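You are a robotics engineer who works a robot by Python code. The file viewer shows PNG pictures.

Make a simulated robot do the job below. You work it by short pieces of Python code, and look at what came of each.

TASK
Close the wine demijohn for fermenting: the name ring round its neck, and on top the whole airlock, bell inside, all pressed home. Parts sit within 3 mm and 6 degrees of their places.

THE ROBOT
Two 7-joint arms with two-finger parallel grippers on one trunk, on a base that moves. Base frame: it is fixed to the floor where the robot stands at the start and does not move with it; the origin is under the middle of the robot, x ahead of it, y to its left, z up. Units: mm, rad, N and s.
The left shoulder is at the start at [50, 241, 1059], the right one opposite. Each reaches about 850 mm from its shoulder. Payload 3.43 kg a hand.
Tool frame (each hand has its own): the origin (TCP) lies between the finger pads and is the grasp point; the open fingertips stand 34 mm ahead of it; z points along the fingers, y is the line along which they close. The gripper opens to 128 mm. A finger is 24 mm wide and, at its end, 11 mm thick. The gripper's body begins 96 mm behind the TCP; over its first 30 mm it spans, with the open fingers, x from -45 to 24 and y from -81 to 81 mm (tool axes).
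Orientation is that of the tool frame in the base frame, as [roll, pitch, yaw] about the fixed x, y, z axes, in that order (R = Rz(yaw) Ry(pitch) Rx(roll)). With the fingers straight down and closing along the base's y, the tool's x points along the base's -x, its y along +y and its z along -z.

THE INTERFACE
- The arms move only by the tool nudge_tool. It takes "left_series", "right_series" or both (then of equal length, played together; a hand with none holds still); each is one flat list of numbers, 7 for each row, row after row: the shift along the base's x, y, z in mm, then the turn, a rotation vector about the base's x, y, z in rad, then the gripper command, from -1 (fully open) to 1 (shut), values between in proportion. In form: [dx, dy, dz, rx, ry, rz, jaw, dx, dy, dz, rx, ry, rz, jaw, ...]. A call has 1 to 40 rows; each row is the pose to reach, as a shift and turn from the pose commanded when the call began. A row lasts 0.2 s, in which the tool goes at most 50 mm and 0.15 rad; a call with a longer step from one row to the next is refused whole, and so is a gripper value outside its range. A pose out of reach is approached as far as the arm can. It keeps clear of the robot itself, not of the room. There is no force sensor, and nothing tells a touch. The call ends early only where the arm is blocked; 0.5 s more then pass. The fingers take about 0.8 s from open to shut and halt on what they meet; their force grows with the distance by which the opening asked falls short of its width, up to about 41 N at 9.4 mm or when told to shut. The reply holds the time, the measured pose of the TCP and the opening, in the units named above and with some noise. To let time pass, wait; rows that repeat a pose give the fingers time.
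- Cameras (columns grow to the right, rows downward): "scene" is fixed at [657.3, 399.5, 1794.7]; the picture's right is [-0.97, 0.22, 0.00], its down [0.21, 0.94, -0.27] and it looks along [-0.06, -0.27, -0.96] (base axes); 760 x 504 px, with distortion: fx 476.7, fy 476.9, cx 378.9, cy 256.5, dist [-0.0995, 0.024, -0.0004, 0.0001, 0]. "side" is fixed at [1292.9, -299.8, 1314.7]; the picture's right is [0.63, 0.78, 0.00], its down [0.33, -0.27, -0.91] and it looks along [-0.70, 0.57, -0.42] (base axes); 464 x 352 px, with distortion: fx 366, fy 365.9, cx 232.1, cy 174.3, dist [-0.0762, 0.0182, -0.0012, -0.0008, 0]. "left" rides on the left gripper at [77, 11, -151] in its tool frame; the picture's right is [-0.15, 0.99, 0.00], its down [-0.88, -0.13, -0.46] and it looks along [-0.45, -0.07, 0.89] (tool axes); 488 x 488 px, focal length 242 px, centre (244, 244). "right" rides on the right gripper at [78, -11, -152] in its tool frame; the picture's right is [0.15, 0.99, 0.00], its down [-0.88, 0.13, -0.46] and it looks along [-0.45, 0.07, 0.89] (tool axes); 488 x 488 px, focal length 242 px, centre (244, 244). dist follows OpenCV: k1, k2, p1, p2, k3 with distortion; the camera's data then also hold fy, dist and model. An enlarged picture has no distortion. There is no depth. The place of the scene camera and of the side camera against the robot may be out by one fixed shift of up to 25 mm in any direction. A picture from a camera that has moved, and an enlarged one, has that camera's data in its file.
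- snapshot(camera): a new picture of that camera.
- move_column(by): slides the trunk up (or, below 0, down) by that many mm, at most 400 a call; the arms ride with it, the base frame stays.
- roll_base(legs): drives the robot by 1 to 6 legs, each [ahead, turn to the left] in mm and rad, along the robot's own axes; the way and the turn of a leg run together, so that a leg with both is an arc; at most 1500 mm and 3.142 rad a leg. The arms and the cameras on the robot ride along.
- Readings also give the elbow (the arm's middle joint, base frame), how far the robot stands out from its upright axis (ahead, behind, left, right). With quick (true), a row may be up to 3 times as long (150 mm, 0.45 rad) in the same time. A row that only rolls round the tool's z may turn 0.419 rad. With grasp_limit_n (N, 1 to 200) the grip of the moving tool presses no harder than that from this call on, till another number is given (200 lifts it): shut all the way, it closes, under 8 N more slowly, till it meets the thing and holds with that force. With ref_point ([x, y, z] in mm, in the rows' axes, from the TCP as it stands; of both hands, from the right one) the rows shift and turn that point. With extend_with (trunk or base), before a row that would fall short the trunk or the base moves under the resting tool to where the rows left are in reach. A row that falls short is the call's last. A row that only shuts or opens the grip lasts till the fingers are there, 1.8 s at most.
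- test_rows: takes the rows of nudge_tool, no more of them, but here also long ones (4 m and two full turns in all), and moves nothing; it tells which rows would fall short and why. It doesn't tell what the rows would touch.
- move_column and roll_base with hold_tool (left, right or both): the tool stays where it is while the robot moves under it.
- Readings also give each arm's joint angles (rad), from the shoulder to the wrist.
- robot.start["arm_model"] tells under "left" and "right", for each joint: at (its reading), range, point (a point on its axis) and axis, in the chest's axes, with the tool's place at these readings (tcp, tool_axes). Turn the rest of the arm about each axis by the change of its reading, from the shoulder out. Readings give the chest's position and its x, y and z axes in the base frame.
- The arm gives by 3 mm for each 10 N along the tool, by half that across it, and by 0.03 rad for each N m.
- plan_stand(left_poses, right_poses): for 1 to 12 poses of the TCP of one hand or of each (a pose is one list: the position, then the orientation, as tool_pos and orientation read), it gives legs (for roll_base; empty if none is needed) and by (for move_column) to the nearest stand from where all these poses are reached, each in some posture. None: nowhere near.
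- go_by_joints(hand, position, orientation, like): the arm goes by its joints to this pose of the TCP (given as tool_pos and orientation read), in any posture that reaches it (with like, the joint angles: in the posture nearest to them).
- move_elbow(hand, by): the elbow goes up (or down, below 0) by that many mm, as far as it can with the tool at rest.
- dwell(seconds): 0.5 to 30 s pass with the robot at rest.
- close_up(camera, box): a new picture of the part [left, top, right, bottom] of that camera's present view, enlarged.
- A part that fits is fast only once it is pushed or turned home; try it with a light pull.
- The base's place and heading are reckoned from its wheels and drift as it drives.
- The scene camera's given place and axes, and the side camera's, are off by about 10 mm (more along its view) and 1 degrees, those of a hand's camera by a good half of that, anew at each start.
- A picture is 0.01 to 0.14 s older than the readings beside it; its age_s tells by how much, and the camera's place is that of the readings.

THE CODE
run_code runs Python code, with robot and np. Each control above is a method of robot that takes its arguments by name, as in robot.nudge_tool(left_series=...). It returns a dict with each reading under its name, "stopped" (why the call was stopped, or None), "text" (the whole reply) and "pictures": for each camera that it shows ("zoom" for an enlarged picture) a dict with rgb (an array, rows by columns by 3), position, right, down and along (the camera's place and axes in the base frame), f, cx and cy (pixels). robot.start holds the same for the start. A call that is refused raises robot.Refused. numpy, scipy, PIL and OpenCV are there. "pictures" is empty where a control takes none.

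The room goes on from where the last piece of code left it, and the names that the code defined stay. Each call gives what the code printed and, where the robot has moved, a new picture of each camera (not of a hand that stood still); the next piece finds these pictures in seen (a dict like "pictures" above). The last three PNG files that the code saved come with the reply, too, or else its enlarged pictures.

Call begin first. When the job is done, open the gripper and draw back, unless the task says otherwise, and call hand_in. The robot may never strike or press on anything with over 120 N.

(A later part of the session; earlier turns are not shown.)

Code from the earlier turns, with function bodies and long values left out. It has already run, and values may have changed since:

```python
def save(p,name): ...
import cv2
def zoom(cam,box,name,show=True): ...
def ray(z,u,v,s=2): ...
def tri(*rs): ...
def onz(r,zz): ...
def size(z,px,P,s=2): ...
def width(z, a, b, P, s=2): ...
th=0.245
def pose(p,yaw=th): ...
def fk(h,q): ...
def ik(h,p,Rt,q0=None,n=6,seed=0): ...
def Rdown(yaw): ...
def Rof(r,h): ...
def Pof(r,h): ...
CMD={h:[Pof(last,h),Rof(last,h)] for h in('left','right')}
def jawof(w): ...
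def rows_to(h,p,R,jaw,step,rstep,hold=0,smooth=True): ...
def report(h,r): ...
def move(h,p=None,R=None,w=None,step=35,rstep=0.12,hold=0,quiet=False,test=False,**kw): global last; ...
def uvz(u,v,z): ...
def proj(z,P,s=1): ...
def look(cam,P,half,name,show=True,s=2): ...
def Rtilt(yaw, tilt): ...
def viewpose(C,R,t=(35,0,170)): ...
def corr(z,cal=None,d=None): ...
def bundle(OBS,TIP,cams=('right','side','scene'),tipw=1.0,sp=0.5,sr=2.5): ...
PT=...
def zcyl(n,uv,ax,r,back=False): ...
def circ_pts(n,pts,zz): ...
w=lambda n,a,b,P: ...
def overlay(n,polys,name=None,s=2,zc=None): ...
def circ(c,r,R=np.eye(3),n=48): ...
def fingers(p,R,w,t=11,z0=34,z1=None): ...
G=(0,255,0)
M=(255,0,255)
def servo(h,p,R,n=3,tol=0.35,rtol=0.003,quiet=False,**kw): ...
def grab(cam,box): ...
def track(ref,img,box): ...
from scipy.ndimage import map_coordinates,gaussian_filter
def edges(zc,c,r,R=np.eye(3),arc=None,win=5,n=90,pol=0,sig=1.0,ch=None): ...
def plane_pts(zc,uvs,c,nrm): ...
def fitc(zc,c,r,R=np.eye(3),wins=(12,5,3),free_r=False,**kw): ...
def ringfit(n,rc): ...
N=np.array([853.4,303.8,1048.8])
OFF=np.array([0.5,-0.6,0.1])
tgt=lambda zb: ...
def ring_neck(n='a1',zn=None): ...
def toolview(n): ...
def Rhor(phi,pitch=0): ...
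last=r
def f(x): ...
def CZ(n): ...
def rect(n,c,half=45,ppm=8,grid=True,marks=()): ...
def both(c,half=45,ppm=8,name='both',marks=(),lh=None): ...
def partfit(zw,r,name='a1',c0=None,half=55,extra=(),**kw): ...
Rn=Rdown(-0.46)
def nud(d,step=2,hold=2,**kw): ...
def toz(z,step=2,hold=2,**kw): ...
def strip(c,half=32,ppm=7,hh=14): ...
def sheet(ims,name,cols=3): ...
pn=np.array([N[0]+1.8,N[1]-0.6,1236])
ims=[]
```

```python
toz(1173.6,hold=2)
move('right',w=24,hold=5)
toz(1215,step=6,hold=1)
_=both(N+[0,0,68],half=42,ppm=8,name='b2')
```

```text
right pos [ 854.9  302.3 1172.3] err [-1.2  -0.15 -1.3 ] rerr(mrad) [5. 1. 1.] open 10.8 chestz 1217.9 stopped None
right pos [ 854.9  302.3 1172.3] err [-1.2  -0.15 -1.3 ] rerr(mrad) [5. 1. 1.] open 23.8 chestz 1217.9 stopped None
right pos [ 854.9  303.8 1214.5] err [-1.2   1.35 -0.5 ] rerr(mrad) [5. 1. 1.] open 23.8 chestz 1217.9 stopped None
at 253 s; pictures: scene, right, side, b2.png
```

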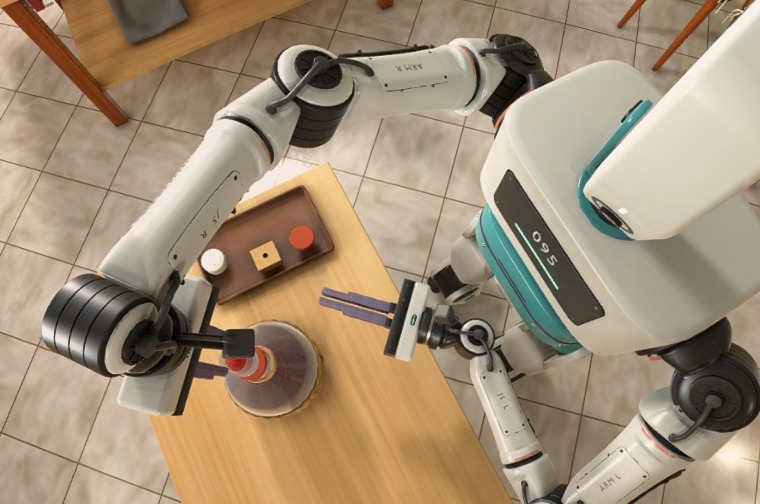

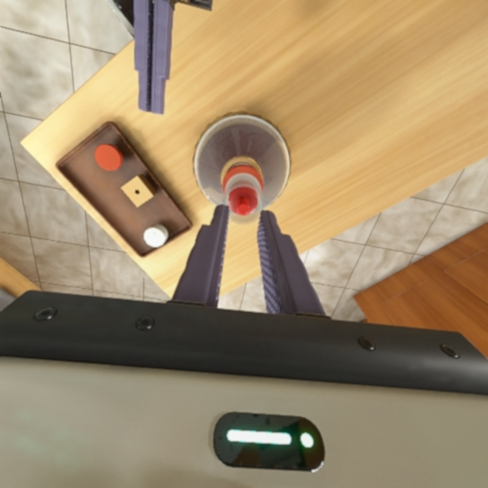

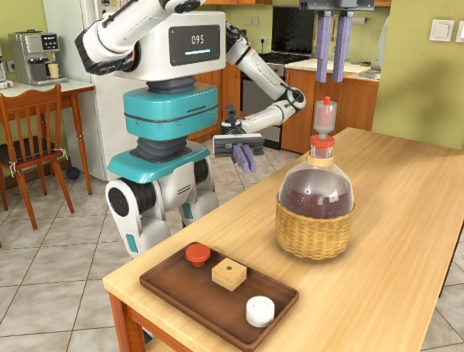

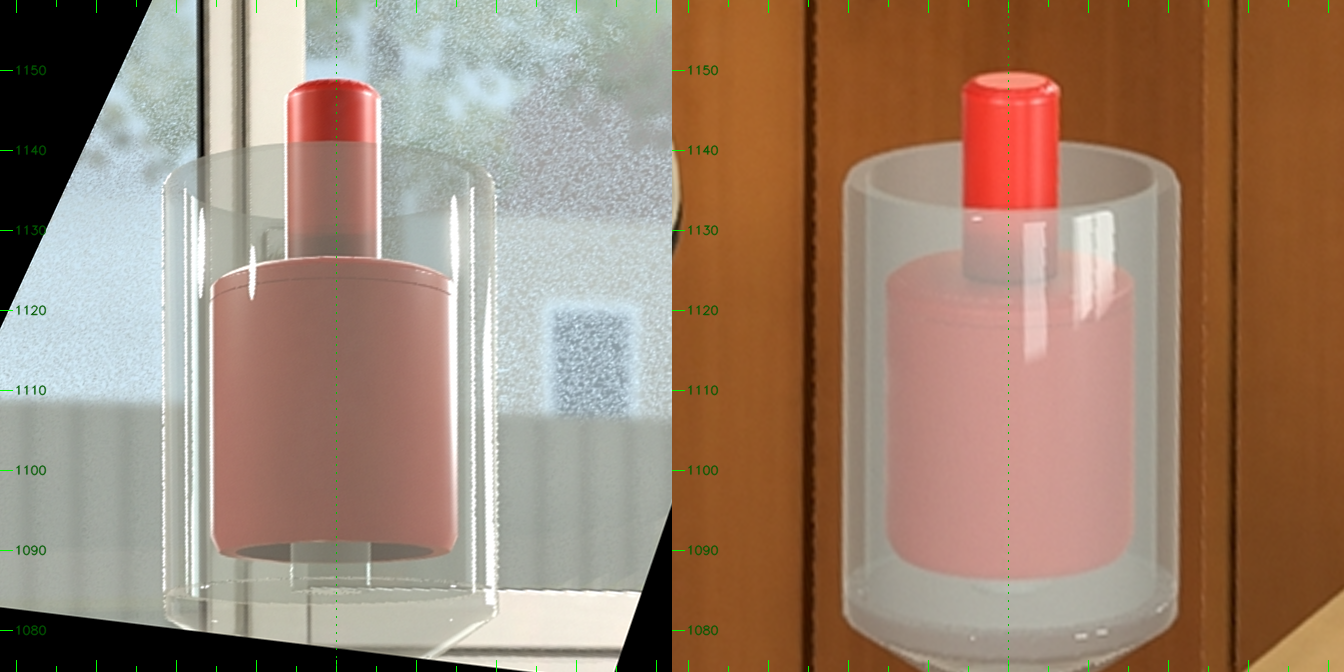

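```python
li=PT['lid'].copy(); Rl=Rdown(th-0.05)
move('right',np.r_[li[:2],1205]+OFF,Rl,w=66,step=25,quiet=True)
move('right',np.r_[li[:2],980]+OFF,Rl,step=30,quiet=True)
move('right',np.r_[li[:2],880]+OFF,Rl,step=15,hold=2)
t=partfit(li[2]-1.2,24.95,arc=[(0,180)],wins=(15,5,3),half=58,pol=-1)
tv=toolview('a1'); zr=CMD['right'][0][2]-815
overlay('a1',[(circ(t,24.95),G)]+[(f,M) for f in fingers(np.r_[t[:2],zr-34],np.eye(3),66)],zc=tv)
```

```text
right pos [955.3  45.  879. ] err [ 0.49  1.21 -1.1 ] rerr(mrad) [ 1. -1.  2.] open 66.0 chestz 1217.0 stopped None
(array([-0.59,  0.12, 49.94]), 24.95, 0.06, 45)
at 261 s; pictures: scene, right, side, a1.png
```

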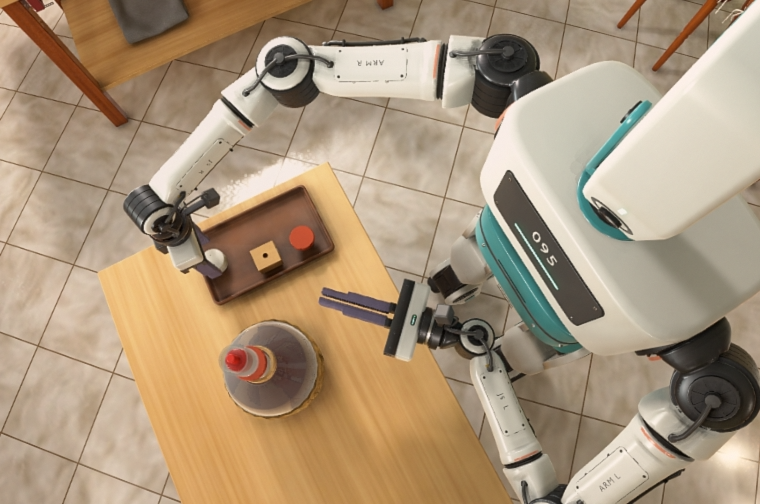

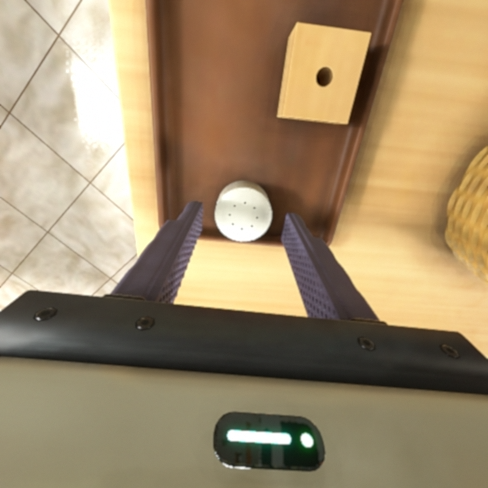

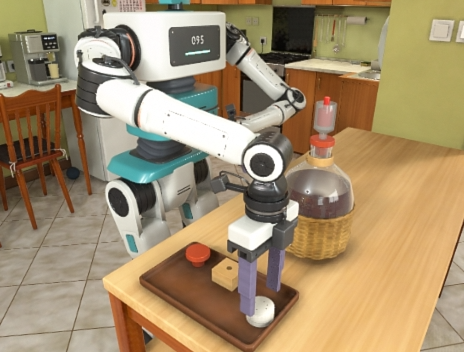

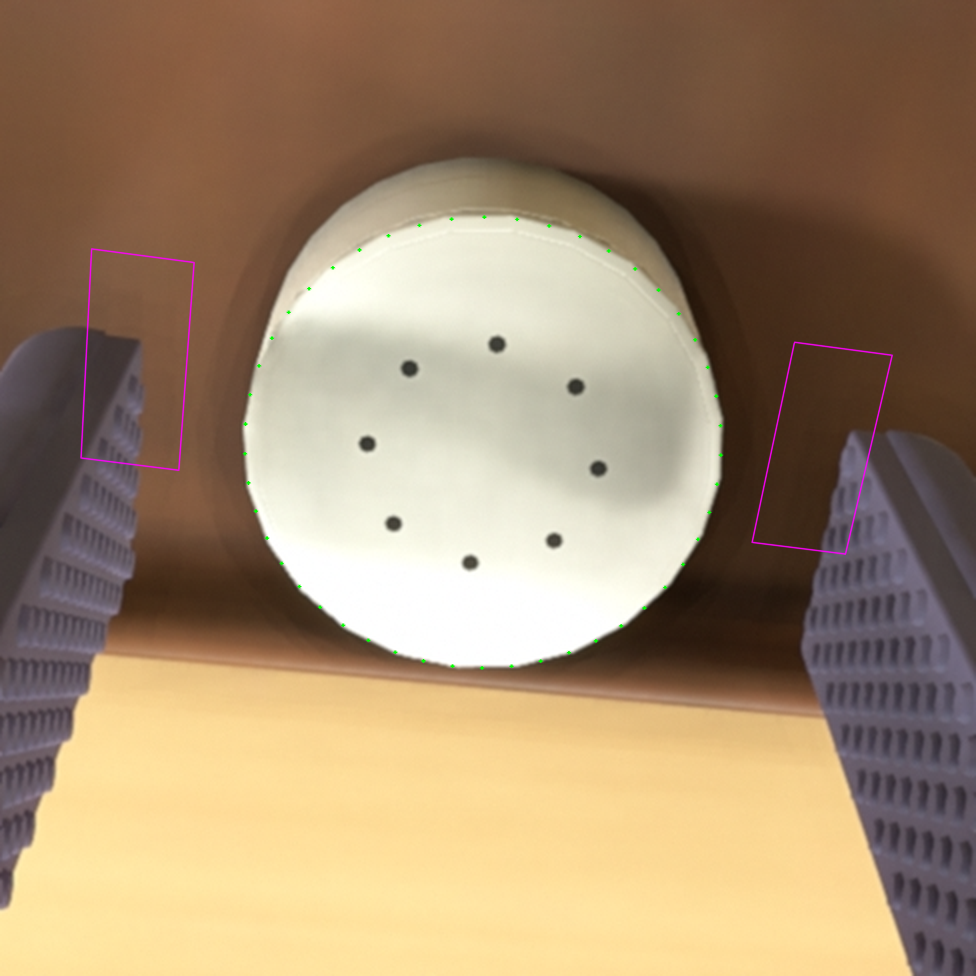

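```python
p=CMD['right'][0]+Rl@np.r_[t[:2]*0.8,0]; p[2]=847
move('right',p,step=7,hold=2)
t=partfit(li[2]-1.2,24.95,arc=[(0,180)],wins=(12,5,3),half=58,pol=-1)
assert np.abs(t[:2]).max()<1.8
move('right',w=53,hold=3,quiet=True)
move('right',w=0,hold=5,grasp_limit_n=12)
move('right',w=0,hold=3,grasp_limit_n=30)
nud([0,0,50],step=8)
lid_t=partfit(li[2]-1.2+50,24.95,arc=[(20,160)],wins=(12,5,3),half=58)
look('side',Pof(last,'right')-[0,0,30],32,'a2')
```

```text
right pos [953.9  44.7 846.1] err [-1.36  0.73 -0.9 ] rerr(mrad) [0. 1. 2.] open 66.0 chestz 1217.0 stopped None
(array([-0.01, -0.19, 16.84]), 24.95, 0.05, 45)
right pos [955.1  43.3 846.1] err [-0.16 -0.67 -0.9 ] rerr(mrad) [ 1. -1.  2.] open 49.0 chestz 1217.0 stopped None
right pos [955.2  43.2 846.1] err [-0.06 -0.77 -0.9 ] rerr(mrad) [0. 1. 2.] open 48.7 chestz 1217.0 stopped None
right pos [956.2  44.5 897.3] err [0.94 0.53 0.3 ] rerr(mrad) [ 1. -1.  2.] open 48.7 chestz 1214.6 stopped None
(array([-0.49,  0.05, 16.84]), 24.95, 0.05, 35)
at 271 s; pictures: scene, right, side, a1.png, a2.png
```

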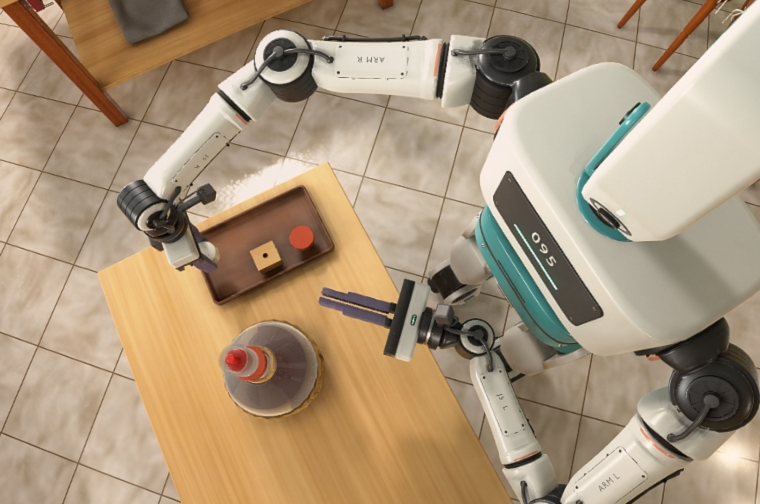

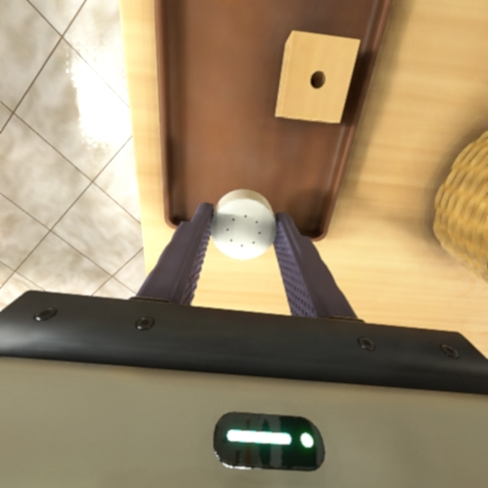

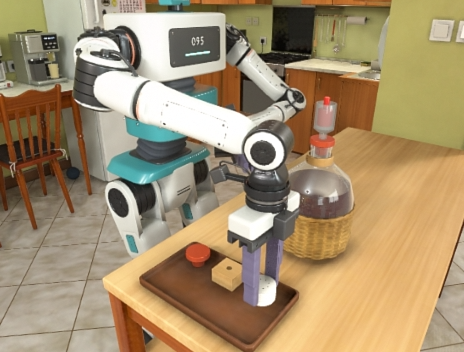

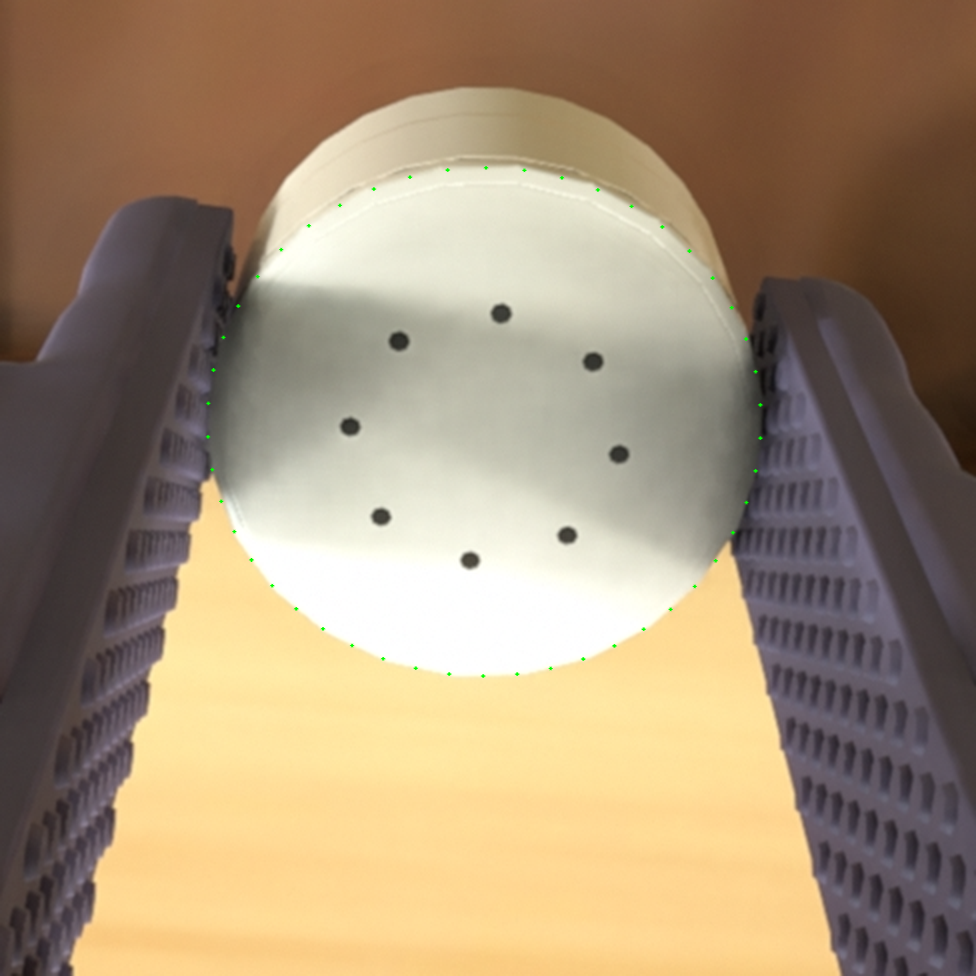

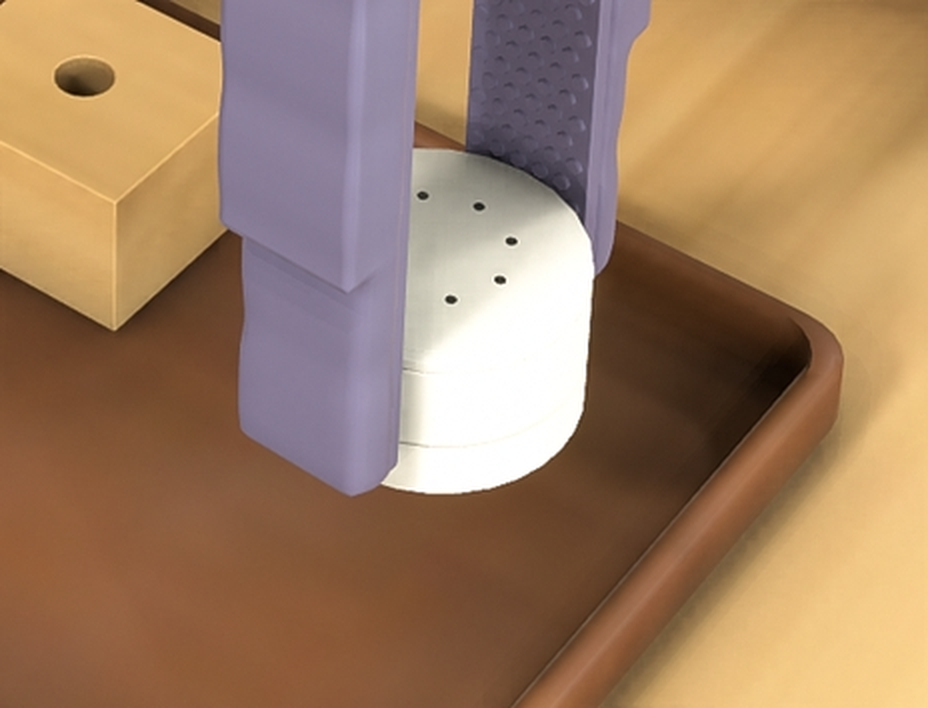

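```python
toz(1205,step=25,hold=0)
pn=np.array([856.1-0.4,302.3+0.2,1212])
move('right',pn,Rn,step=18,rstep=0.08,hold=1)
toz(1196,step=4)
_=both(N+[0,0,95],half=40,ppm=9,name='b1')
```

```text
right pos [ 954.1   45.7 1204. ] err [-1.16  1.73 -1.  ] rerr(mrad) [0. 1. 2.] open 48.7 chestz 1217.6 stopped None
right pos [ 854.2  302.3 1212.6] err [-1.5 -0.2  0.6] rerr(mrad) [2. 2. 0.] open 48.7 chestz 1215.5 stopped None
right pos [ 854.8  301.9 1196.6] err [-0.9 -0.6  0.6] rerr(mrad) [2. 2. 0.] open 48.7 chestz 1215.5 stopped None
at 281 s; pictures: scene, right, side, b1.png
```

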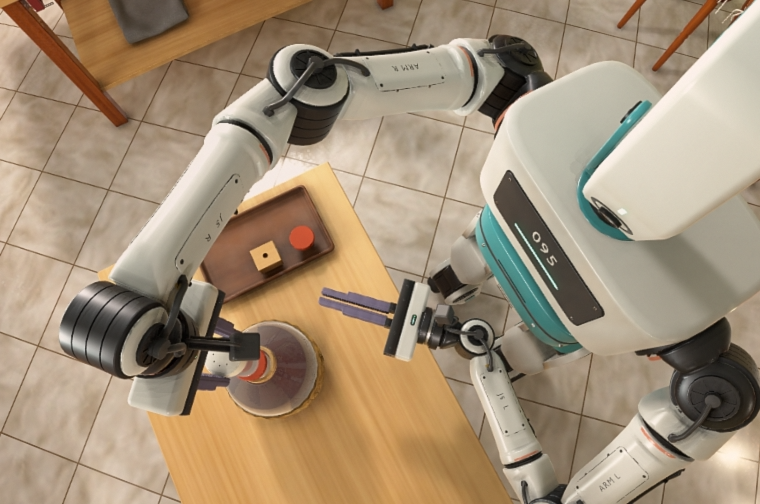

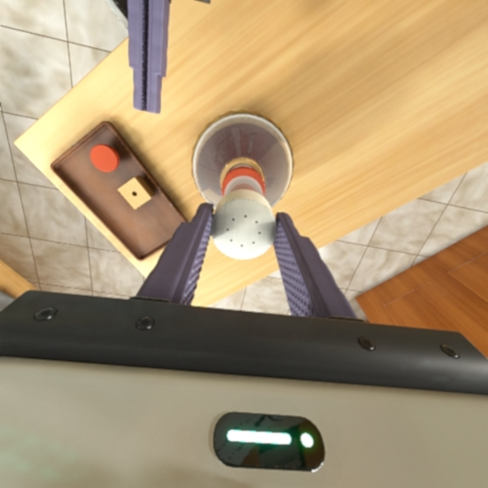

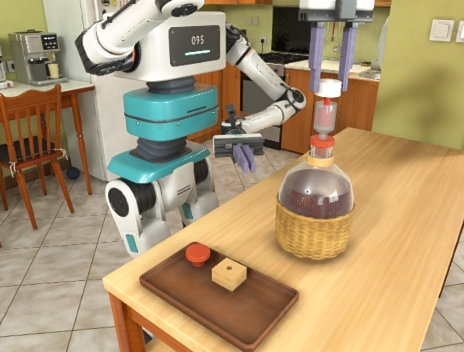

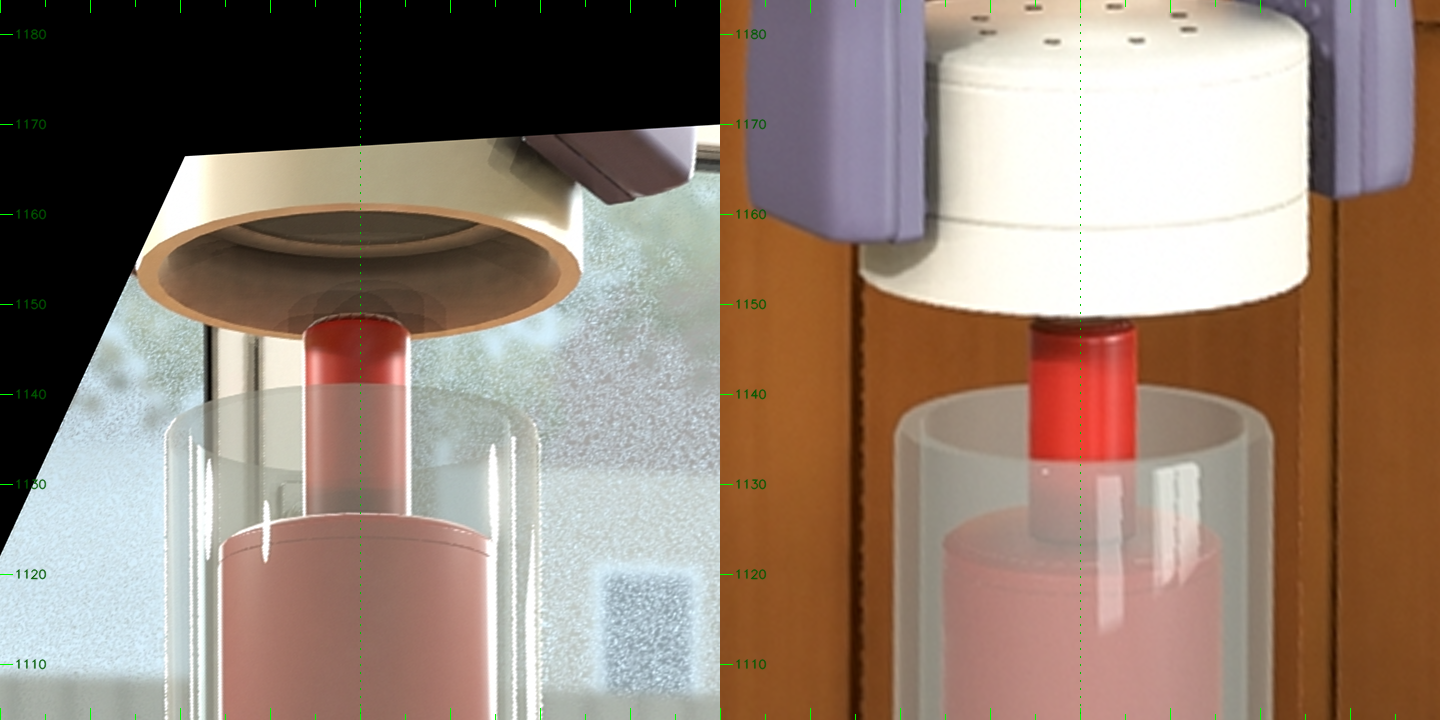

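```python
nud([-0.5,0.6,-15],step=2.5)
_=both(N+[0,0,90],half=36,ppm=10,name='b1',lh=62)
```

```text
right pos [ 855.5  303.5 1181.3] err [0.3 0.4 0.3] rerr(mrad) [2. 2. 0.] open 48.7 chestz 1215.5 stopped None
at 283 s; pictures: scene, right, side, b1.png
```

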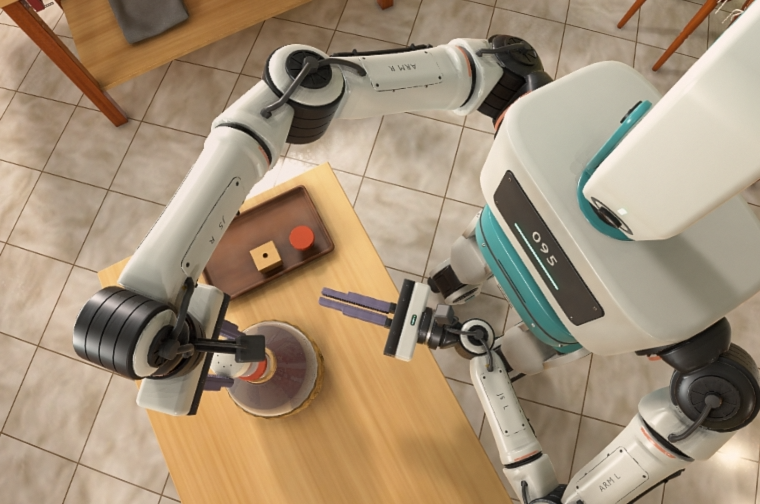

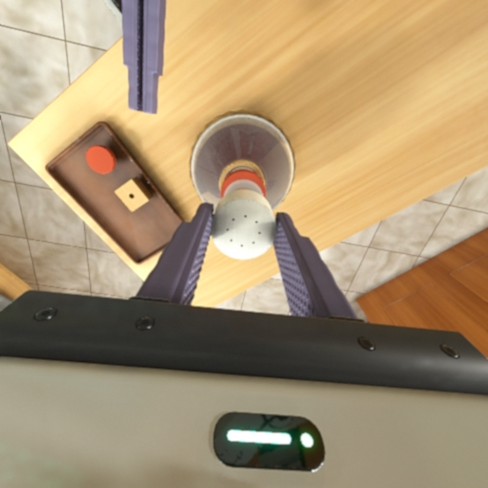

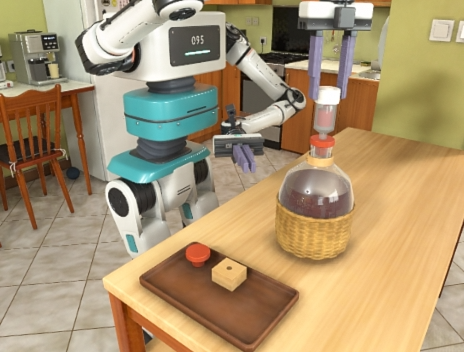

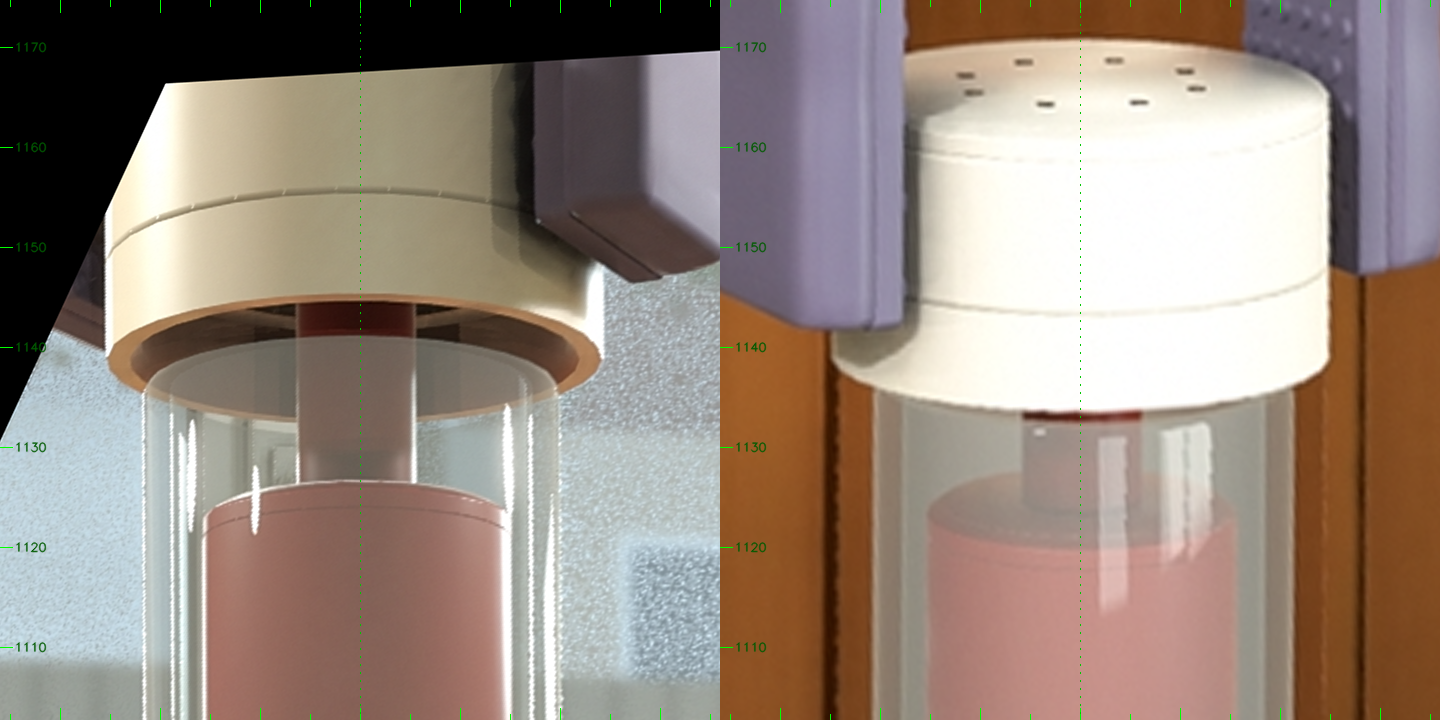

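```python
def strip2(c,half=32,ppm=7,hh=22):
    c=np.array(c,float); look('side',c,30,'S',show=False); a,_,_=rect('S',c,half,ppm); m=a.shape[0]//2
    a=np.ascontiguousarray(a[m-hh*ppm:m+hh*ppm]); cv2.putText(a,'%.1f/%.1f'%(CMD['right'][0][2],Pof(last,'right')[2]),(a.shape[1]//2-50,16),cv2.FONT_HERSHEY_SIMPLEX,0.5,(0,0,255),2); return a
nud([0.2,0.3,-1.5]); ims=[]
for zc in (1176,1173,1170.5,1168.5,1166.5):
    toz(zc,step=1.2,hold=3); ims.append(strip2(N+[0,0,85]))
    if Pof(last,'right')[2]-zc>3: break
sheet(ims,'sh')
_=both(N+[0,0,85],half=36,ppm=10,name='b1',lh=62)
```

```text
right pos [ 855.1  303.6 1179. ] err [-0.3  0.2 -0.5] rerr(mrad) [2. 2. 0.] open 48.7 chestz 1215.5 stopped None
right pos [ 853.4  303.7 1175.2] err [-2.   0.3 -0.8] rerr(mrad) [2. 2. 0.] open 48.7 chestz 1215.5 stopped None
right pos [ 854.4  303.1 1172.3] err [-1.  -0.3 -0.7] rerr(mrad) [2. 2. 0.] open 48.7 chestz 1215.5 stopped None
right pos [ 853.8  303.9 1170.3] err [-1.6  0.5 -0.2] rerr(mrad) [2. 2. 0.] open 48.7 chestz 1215.5 stopped None
right pos [ 854.7  303.9 1167.7] err [-0.7  0.5 -0.8] rerr(mrad) [4. 2. 0.] open 48.7 chestz 1215.5 stopped None
right pos [ 854.5  303.9 1167.7] err [-0.9  0.5  1.2] rerr(mrad) [ 3. -0.  0.] open 48.7 chestz 1215.5 stopped None
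at 292 s; pictures: scene, right, side, sh.png, b1.png
```

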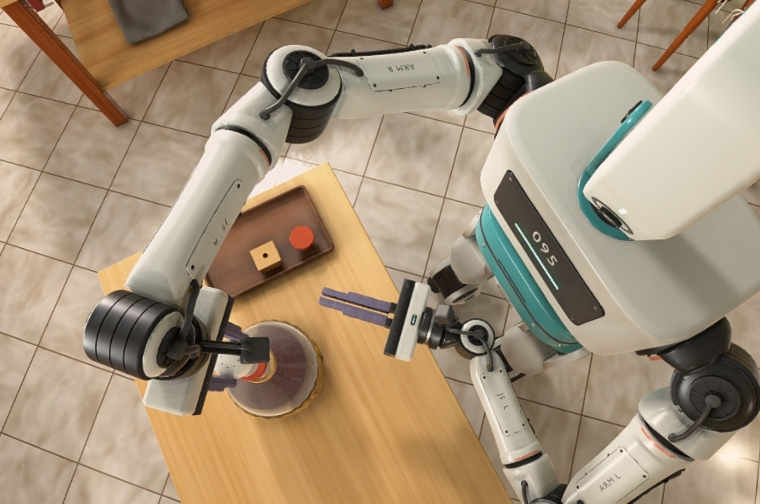

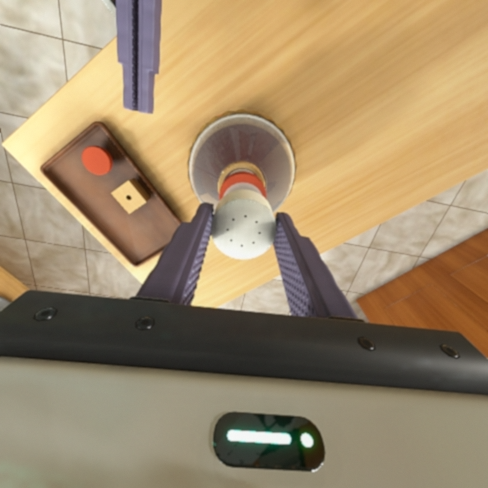

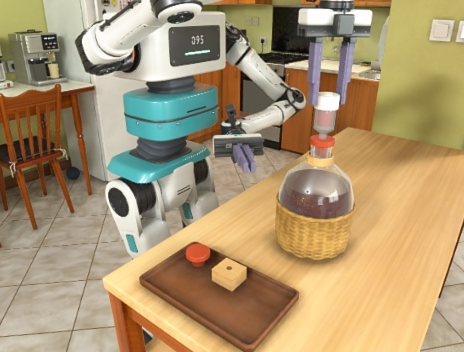

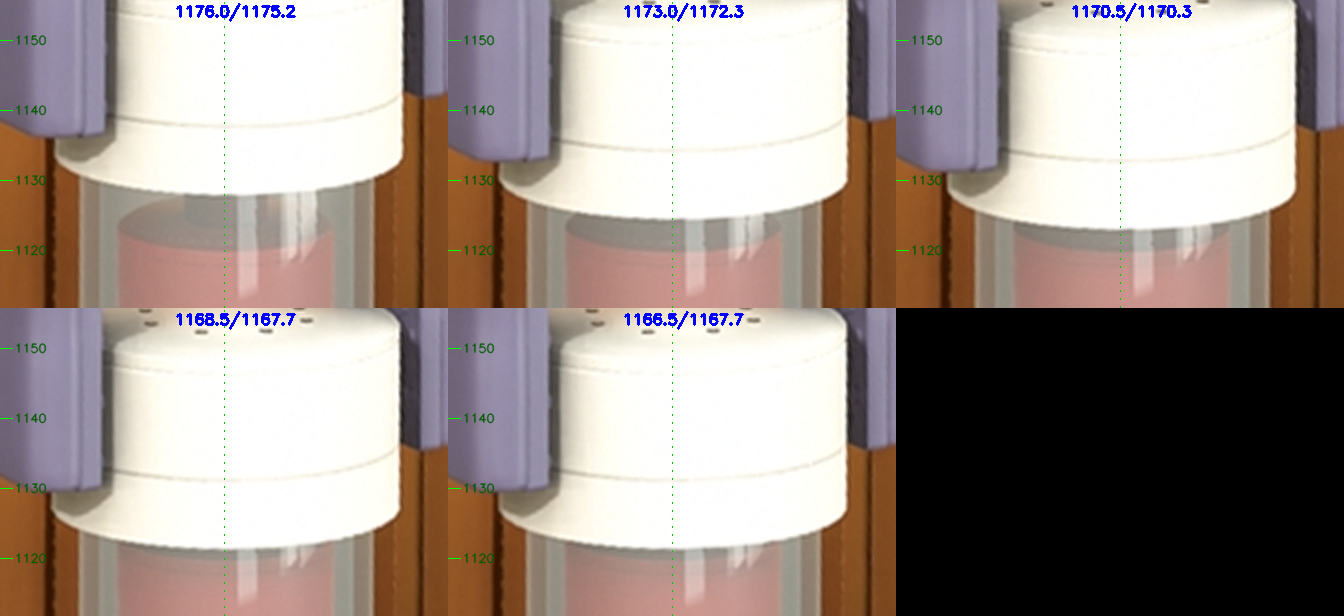

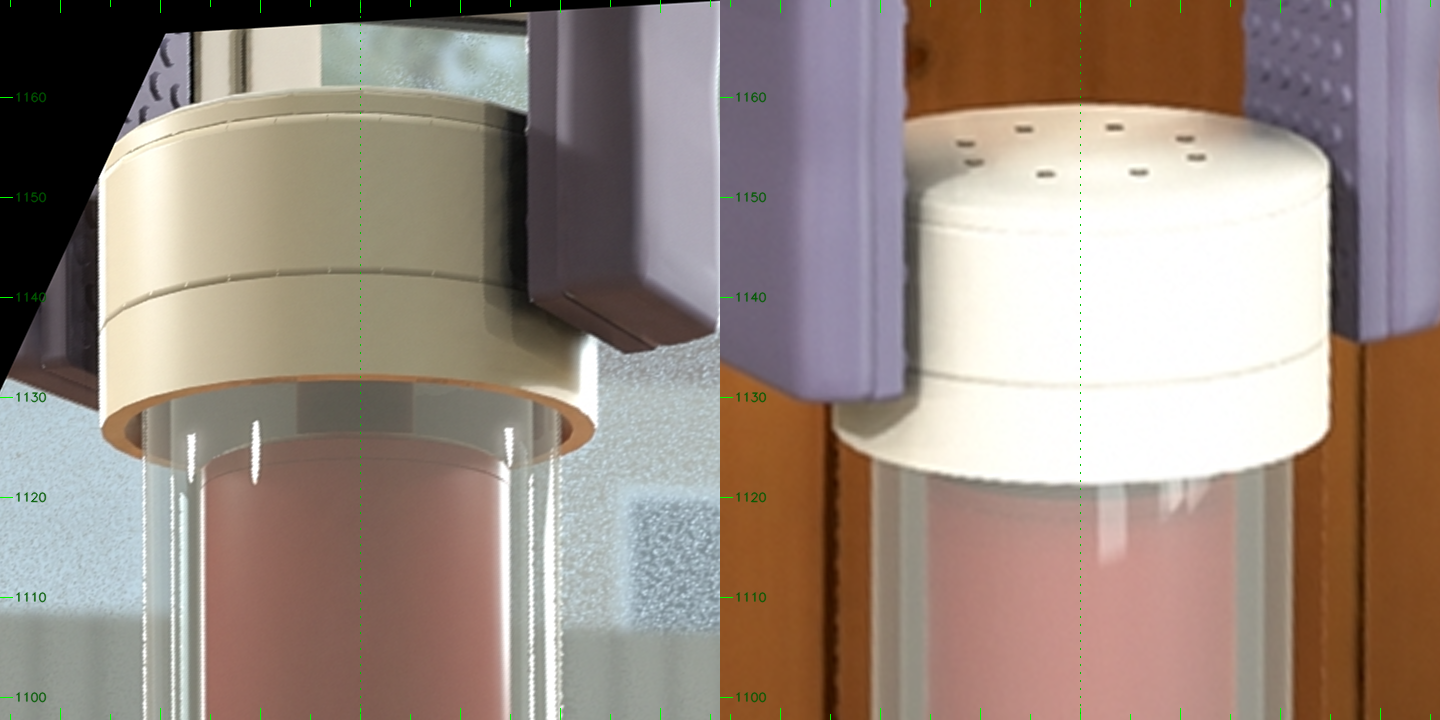

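```python
ims=[]
for zc in (1164,1161.5,1168.3,1169.5,1170.5):
    toz(zc,step=1.5,hold=3); ims.append(strip2(N+[0,0,85]))
sheet(ims,'sh')
```

```text
right pos [ 854.4  303.8 1167.7] err [-1.   0.4  3.7] rerr(mrad) [ 2. -1. -1.] open 48.7 chestz 1217.6 stopped None
right pos [ 854.3  303.7 1167.6] err [-1.1  0.3  6.1] rerr(mrad) [ 5. -6. -1.] open 48.7 chestz 1217.6 stopped None
right pos [ 855.   303.6 1167.8] err [-0.4  0.2 -0.5] rerr(mrad) [ 1. -1.  0.] open 48.7 chestz 1217.5 stopped None
right pos [ 855.1  303.7 1167.9] err [-0.3  0.3 -1.6] rerr(mrad) [ 1. -1.  1.] open 48.7 chestz 1216.8 stopped None
right pos [ 854.9  303.  1170.8] err [-0.5 -0.4  0.3] rerr(mrad) [1. 1. 1.] open 48.7 chestz 1216.8 stopped None
at 298 s; pictures: scene, left, side, sh.png
```

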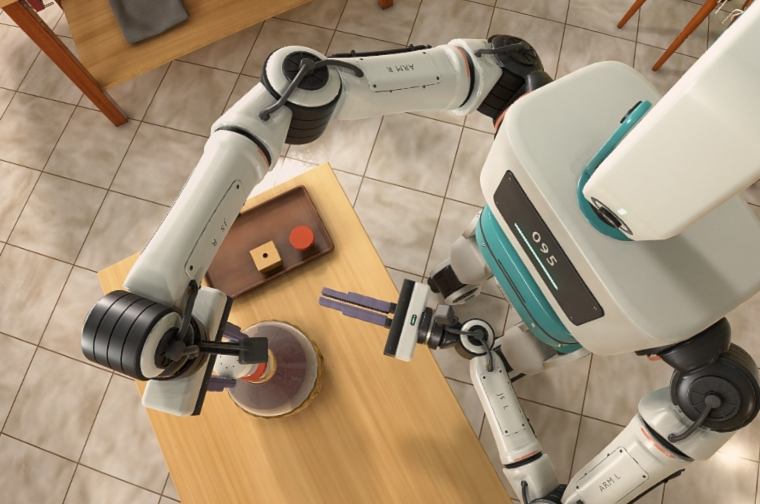

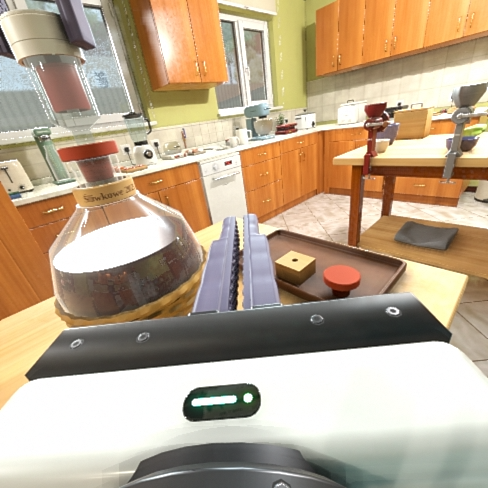

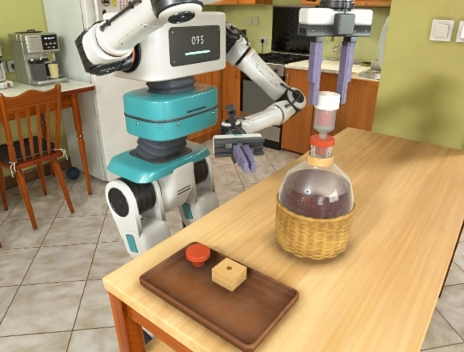

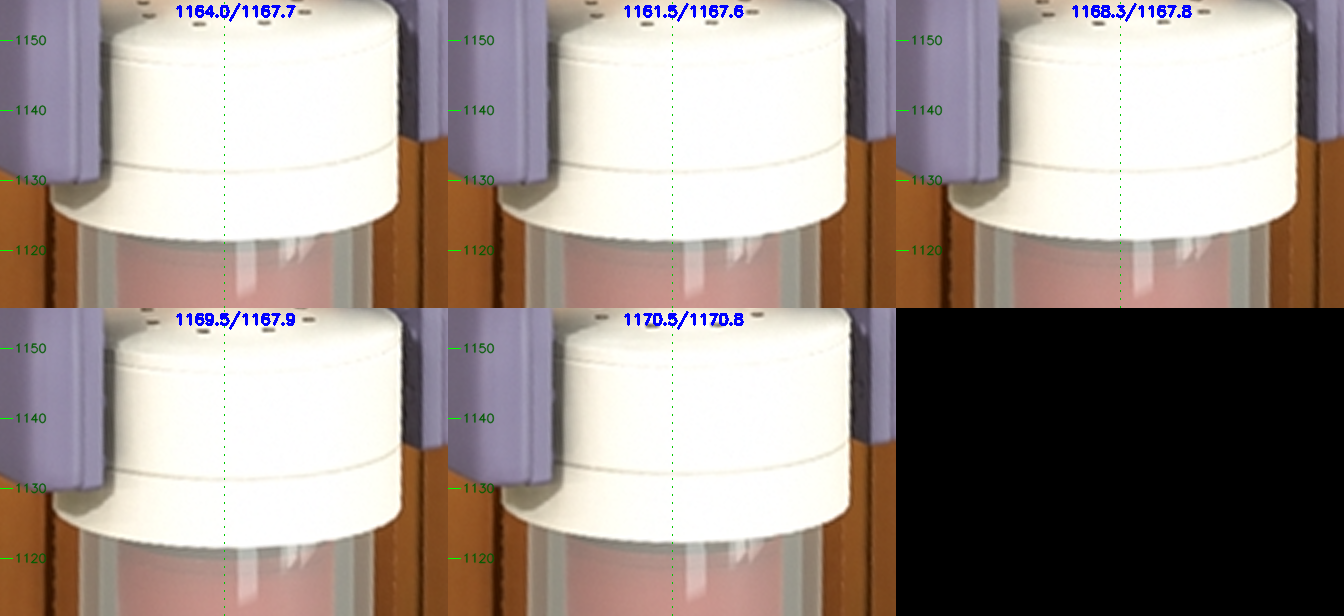

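```python
def tall(name=None):
    c=N+[0,0,52]; look('side',c,36,'S',show=False); a,_,_=rect('S',c,62,6); a=np.ascontiguousarray(a[:,180:-180])
    for zz in (1121.4,1060,1041): pass
    cv2.putText(a,'%.1f/%.1f'%(CMD['right'][0][2],Pof(last,'right')[2]),(120,16),cv2.FONT_HERSHEY_SIMPLEX,0.5,(0,0,255),2); return a
def levels():
    """heights (mm, as seen at the axis plane) of the lid's lower edge, the cup's shoulder and the bung's lower edge in the side picture"""
    c=N+[0,0,52]; look('side',c,36,'S',show=False); _,a,_=rect('S',c,62,10,grid=False); a=gaussian_filter(a.astype(float),(2,0,0))[:,590:650].mean(1); zz=c[2]+62-(np.arange(len(a))+.5)/10
    g=np.linalg.norm(np.gradient(a,axis=0),axis=1); o=[]
    for lo,hi in((1117,1128),(1083,1090),(1038,1046)):
        m=(zz>lo)&(zz<hi); o.append(round(zz[m][np.argmax(g[m])],1))
    return o
ims=[tall()]; print(levels())
toz(1172,step=1.5,hold=3); ims.append(tall()); print(levels())
toz(1167,step=1.5,hold=3); ims.append(tall()); print(levels())
sheet(ims,'sh')
```

```text
[np.float64(1122.4), np.float64(1087.0), np.float64(1042.0)]
right pos [ 855.3  302.9 1171.5] err [-0.1 -0.5 -0.5] rerr(mrad) [1. 1. 1.] open 48.7 chestz 1216.8 stopped None
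[np.float64(1123.8), np.float64(1088.6), np.float64(1042.8)]
right pos [ 855.5  303.5 1169.2] err [0.1 0.1 2.2] rerr(mrad) [ 3. -2.  1.] open 48.7 chestz 1216.8 stopped None
[np.float64(1121.6), np.float64(1086.4), np.float64(1041.2)]
at 301 s; pictures: scene, side, sh.png
```

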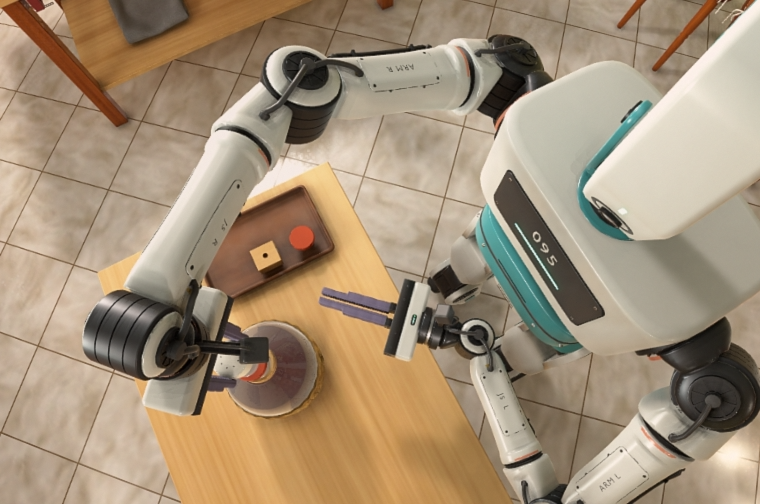

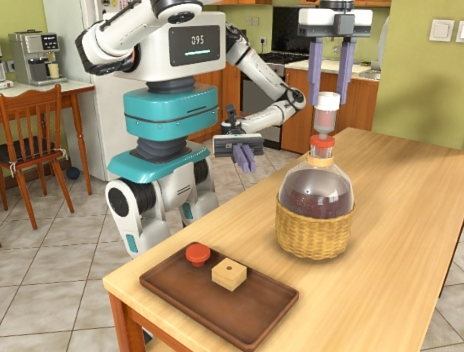

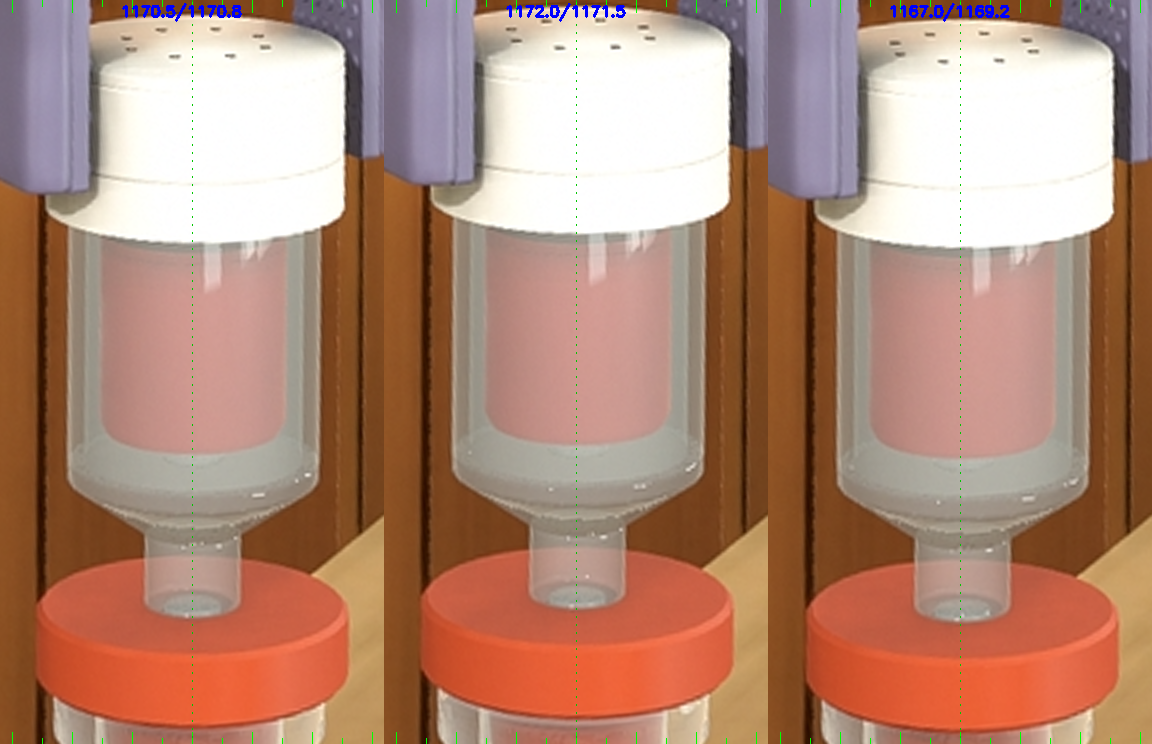

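```python
move('right',w=0,hold=2,grasp_limit_n=200)
_=both(N+[0,0,0],half=36,ppm=10,name='b1')
for zc in (1164,1161,1158):
    toz(zc,step=1.5,hold=4); print(levels())
_=both(N+[0,0,0],half=36,ppm=10,name='b2')
```

```text
right pos [ 855.4  303.4 1169.2] err [-0.  -0.   2.2] rerr(mrad) [ 5. -2.  0.] open 48.8 chestz 1216.8 stopped None
right pos [ 855.2  303.3 1169.2] err [-0.2 -0.1  5.2] rerr(mrad) [ 5. -5.  0.] open 48.8 chestz 1217.1 stopped None
[np.float64(1121.6), np.float64(1086.4), np.float64(1041.4)]
right pos [ 855.   303.1 1169.3] err [-0.4 -0.3  8.3] rerr(mrad) [ 6. -7.  0.] open 48.8 chestz 1217.2 stopped None
[np.float64(1121.6), np.float64(1086.4), np.float64(1041.4)]
right pos [ 854.1  304.2 1168.5] err [-1.3  0.8 10.5] rerr(mrad) [10. -7. -4.] open 48.8 chestz 1215.1 stopped None
[np.float64(1121.6), np.float64(1086.4), np.float64(1041.4)]
at 306 s; pictures: scene, left, side, b1.png, b2.png
```

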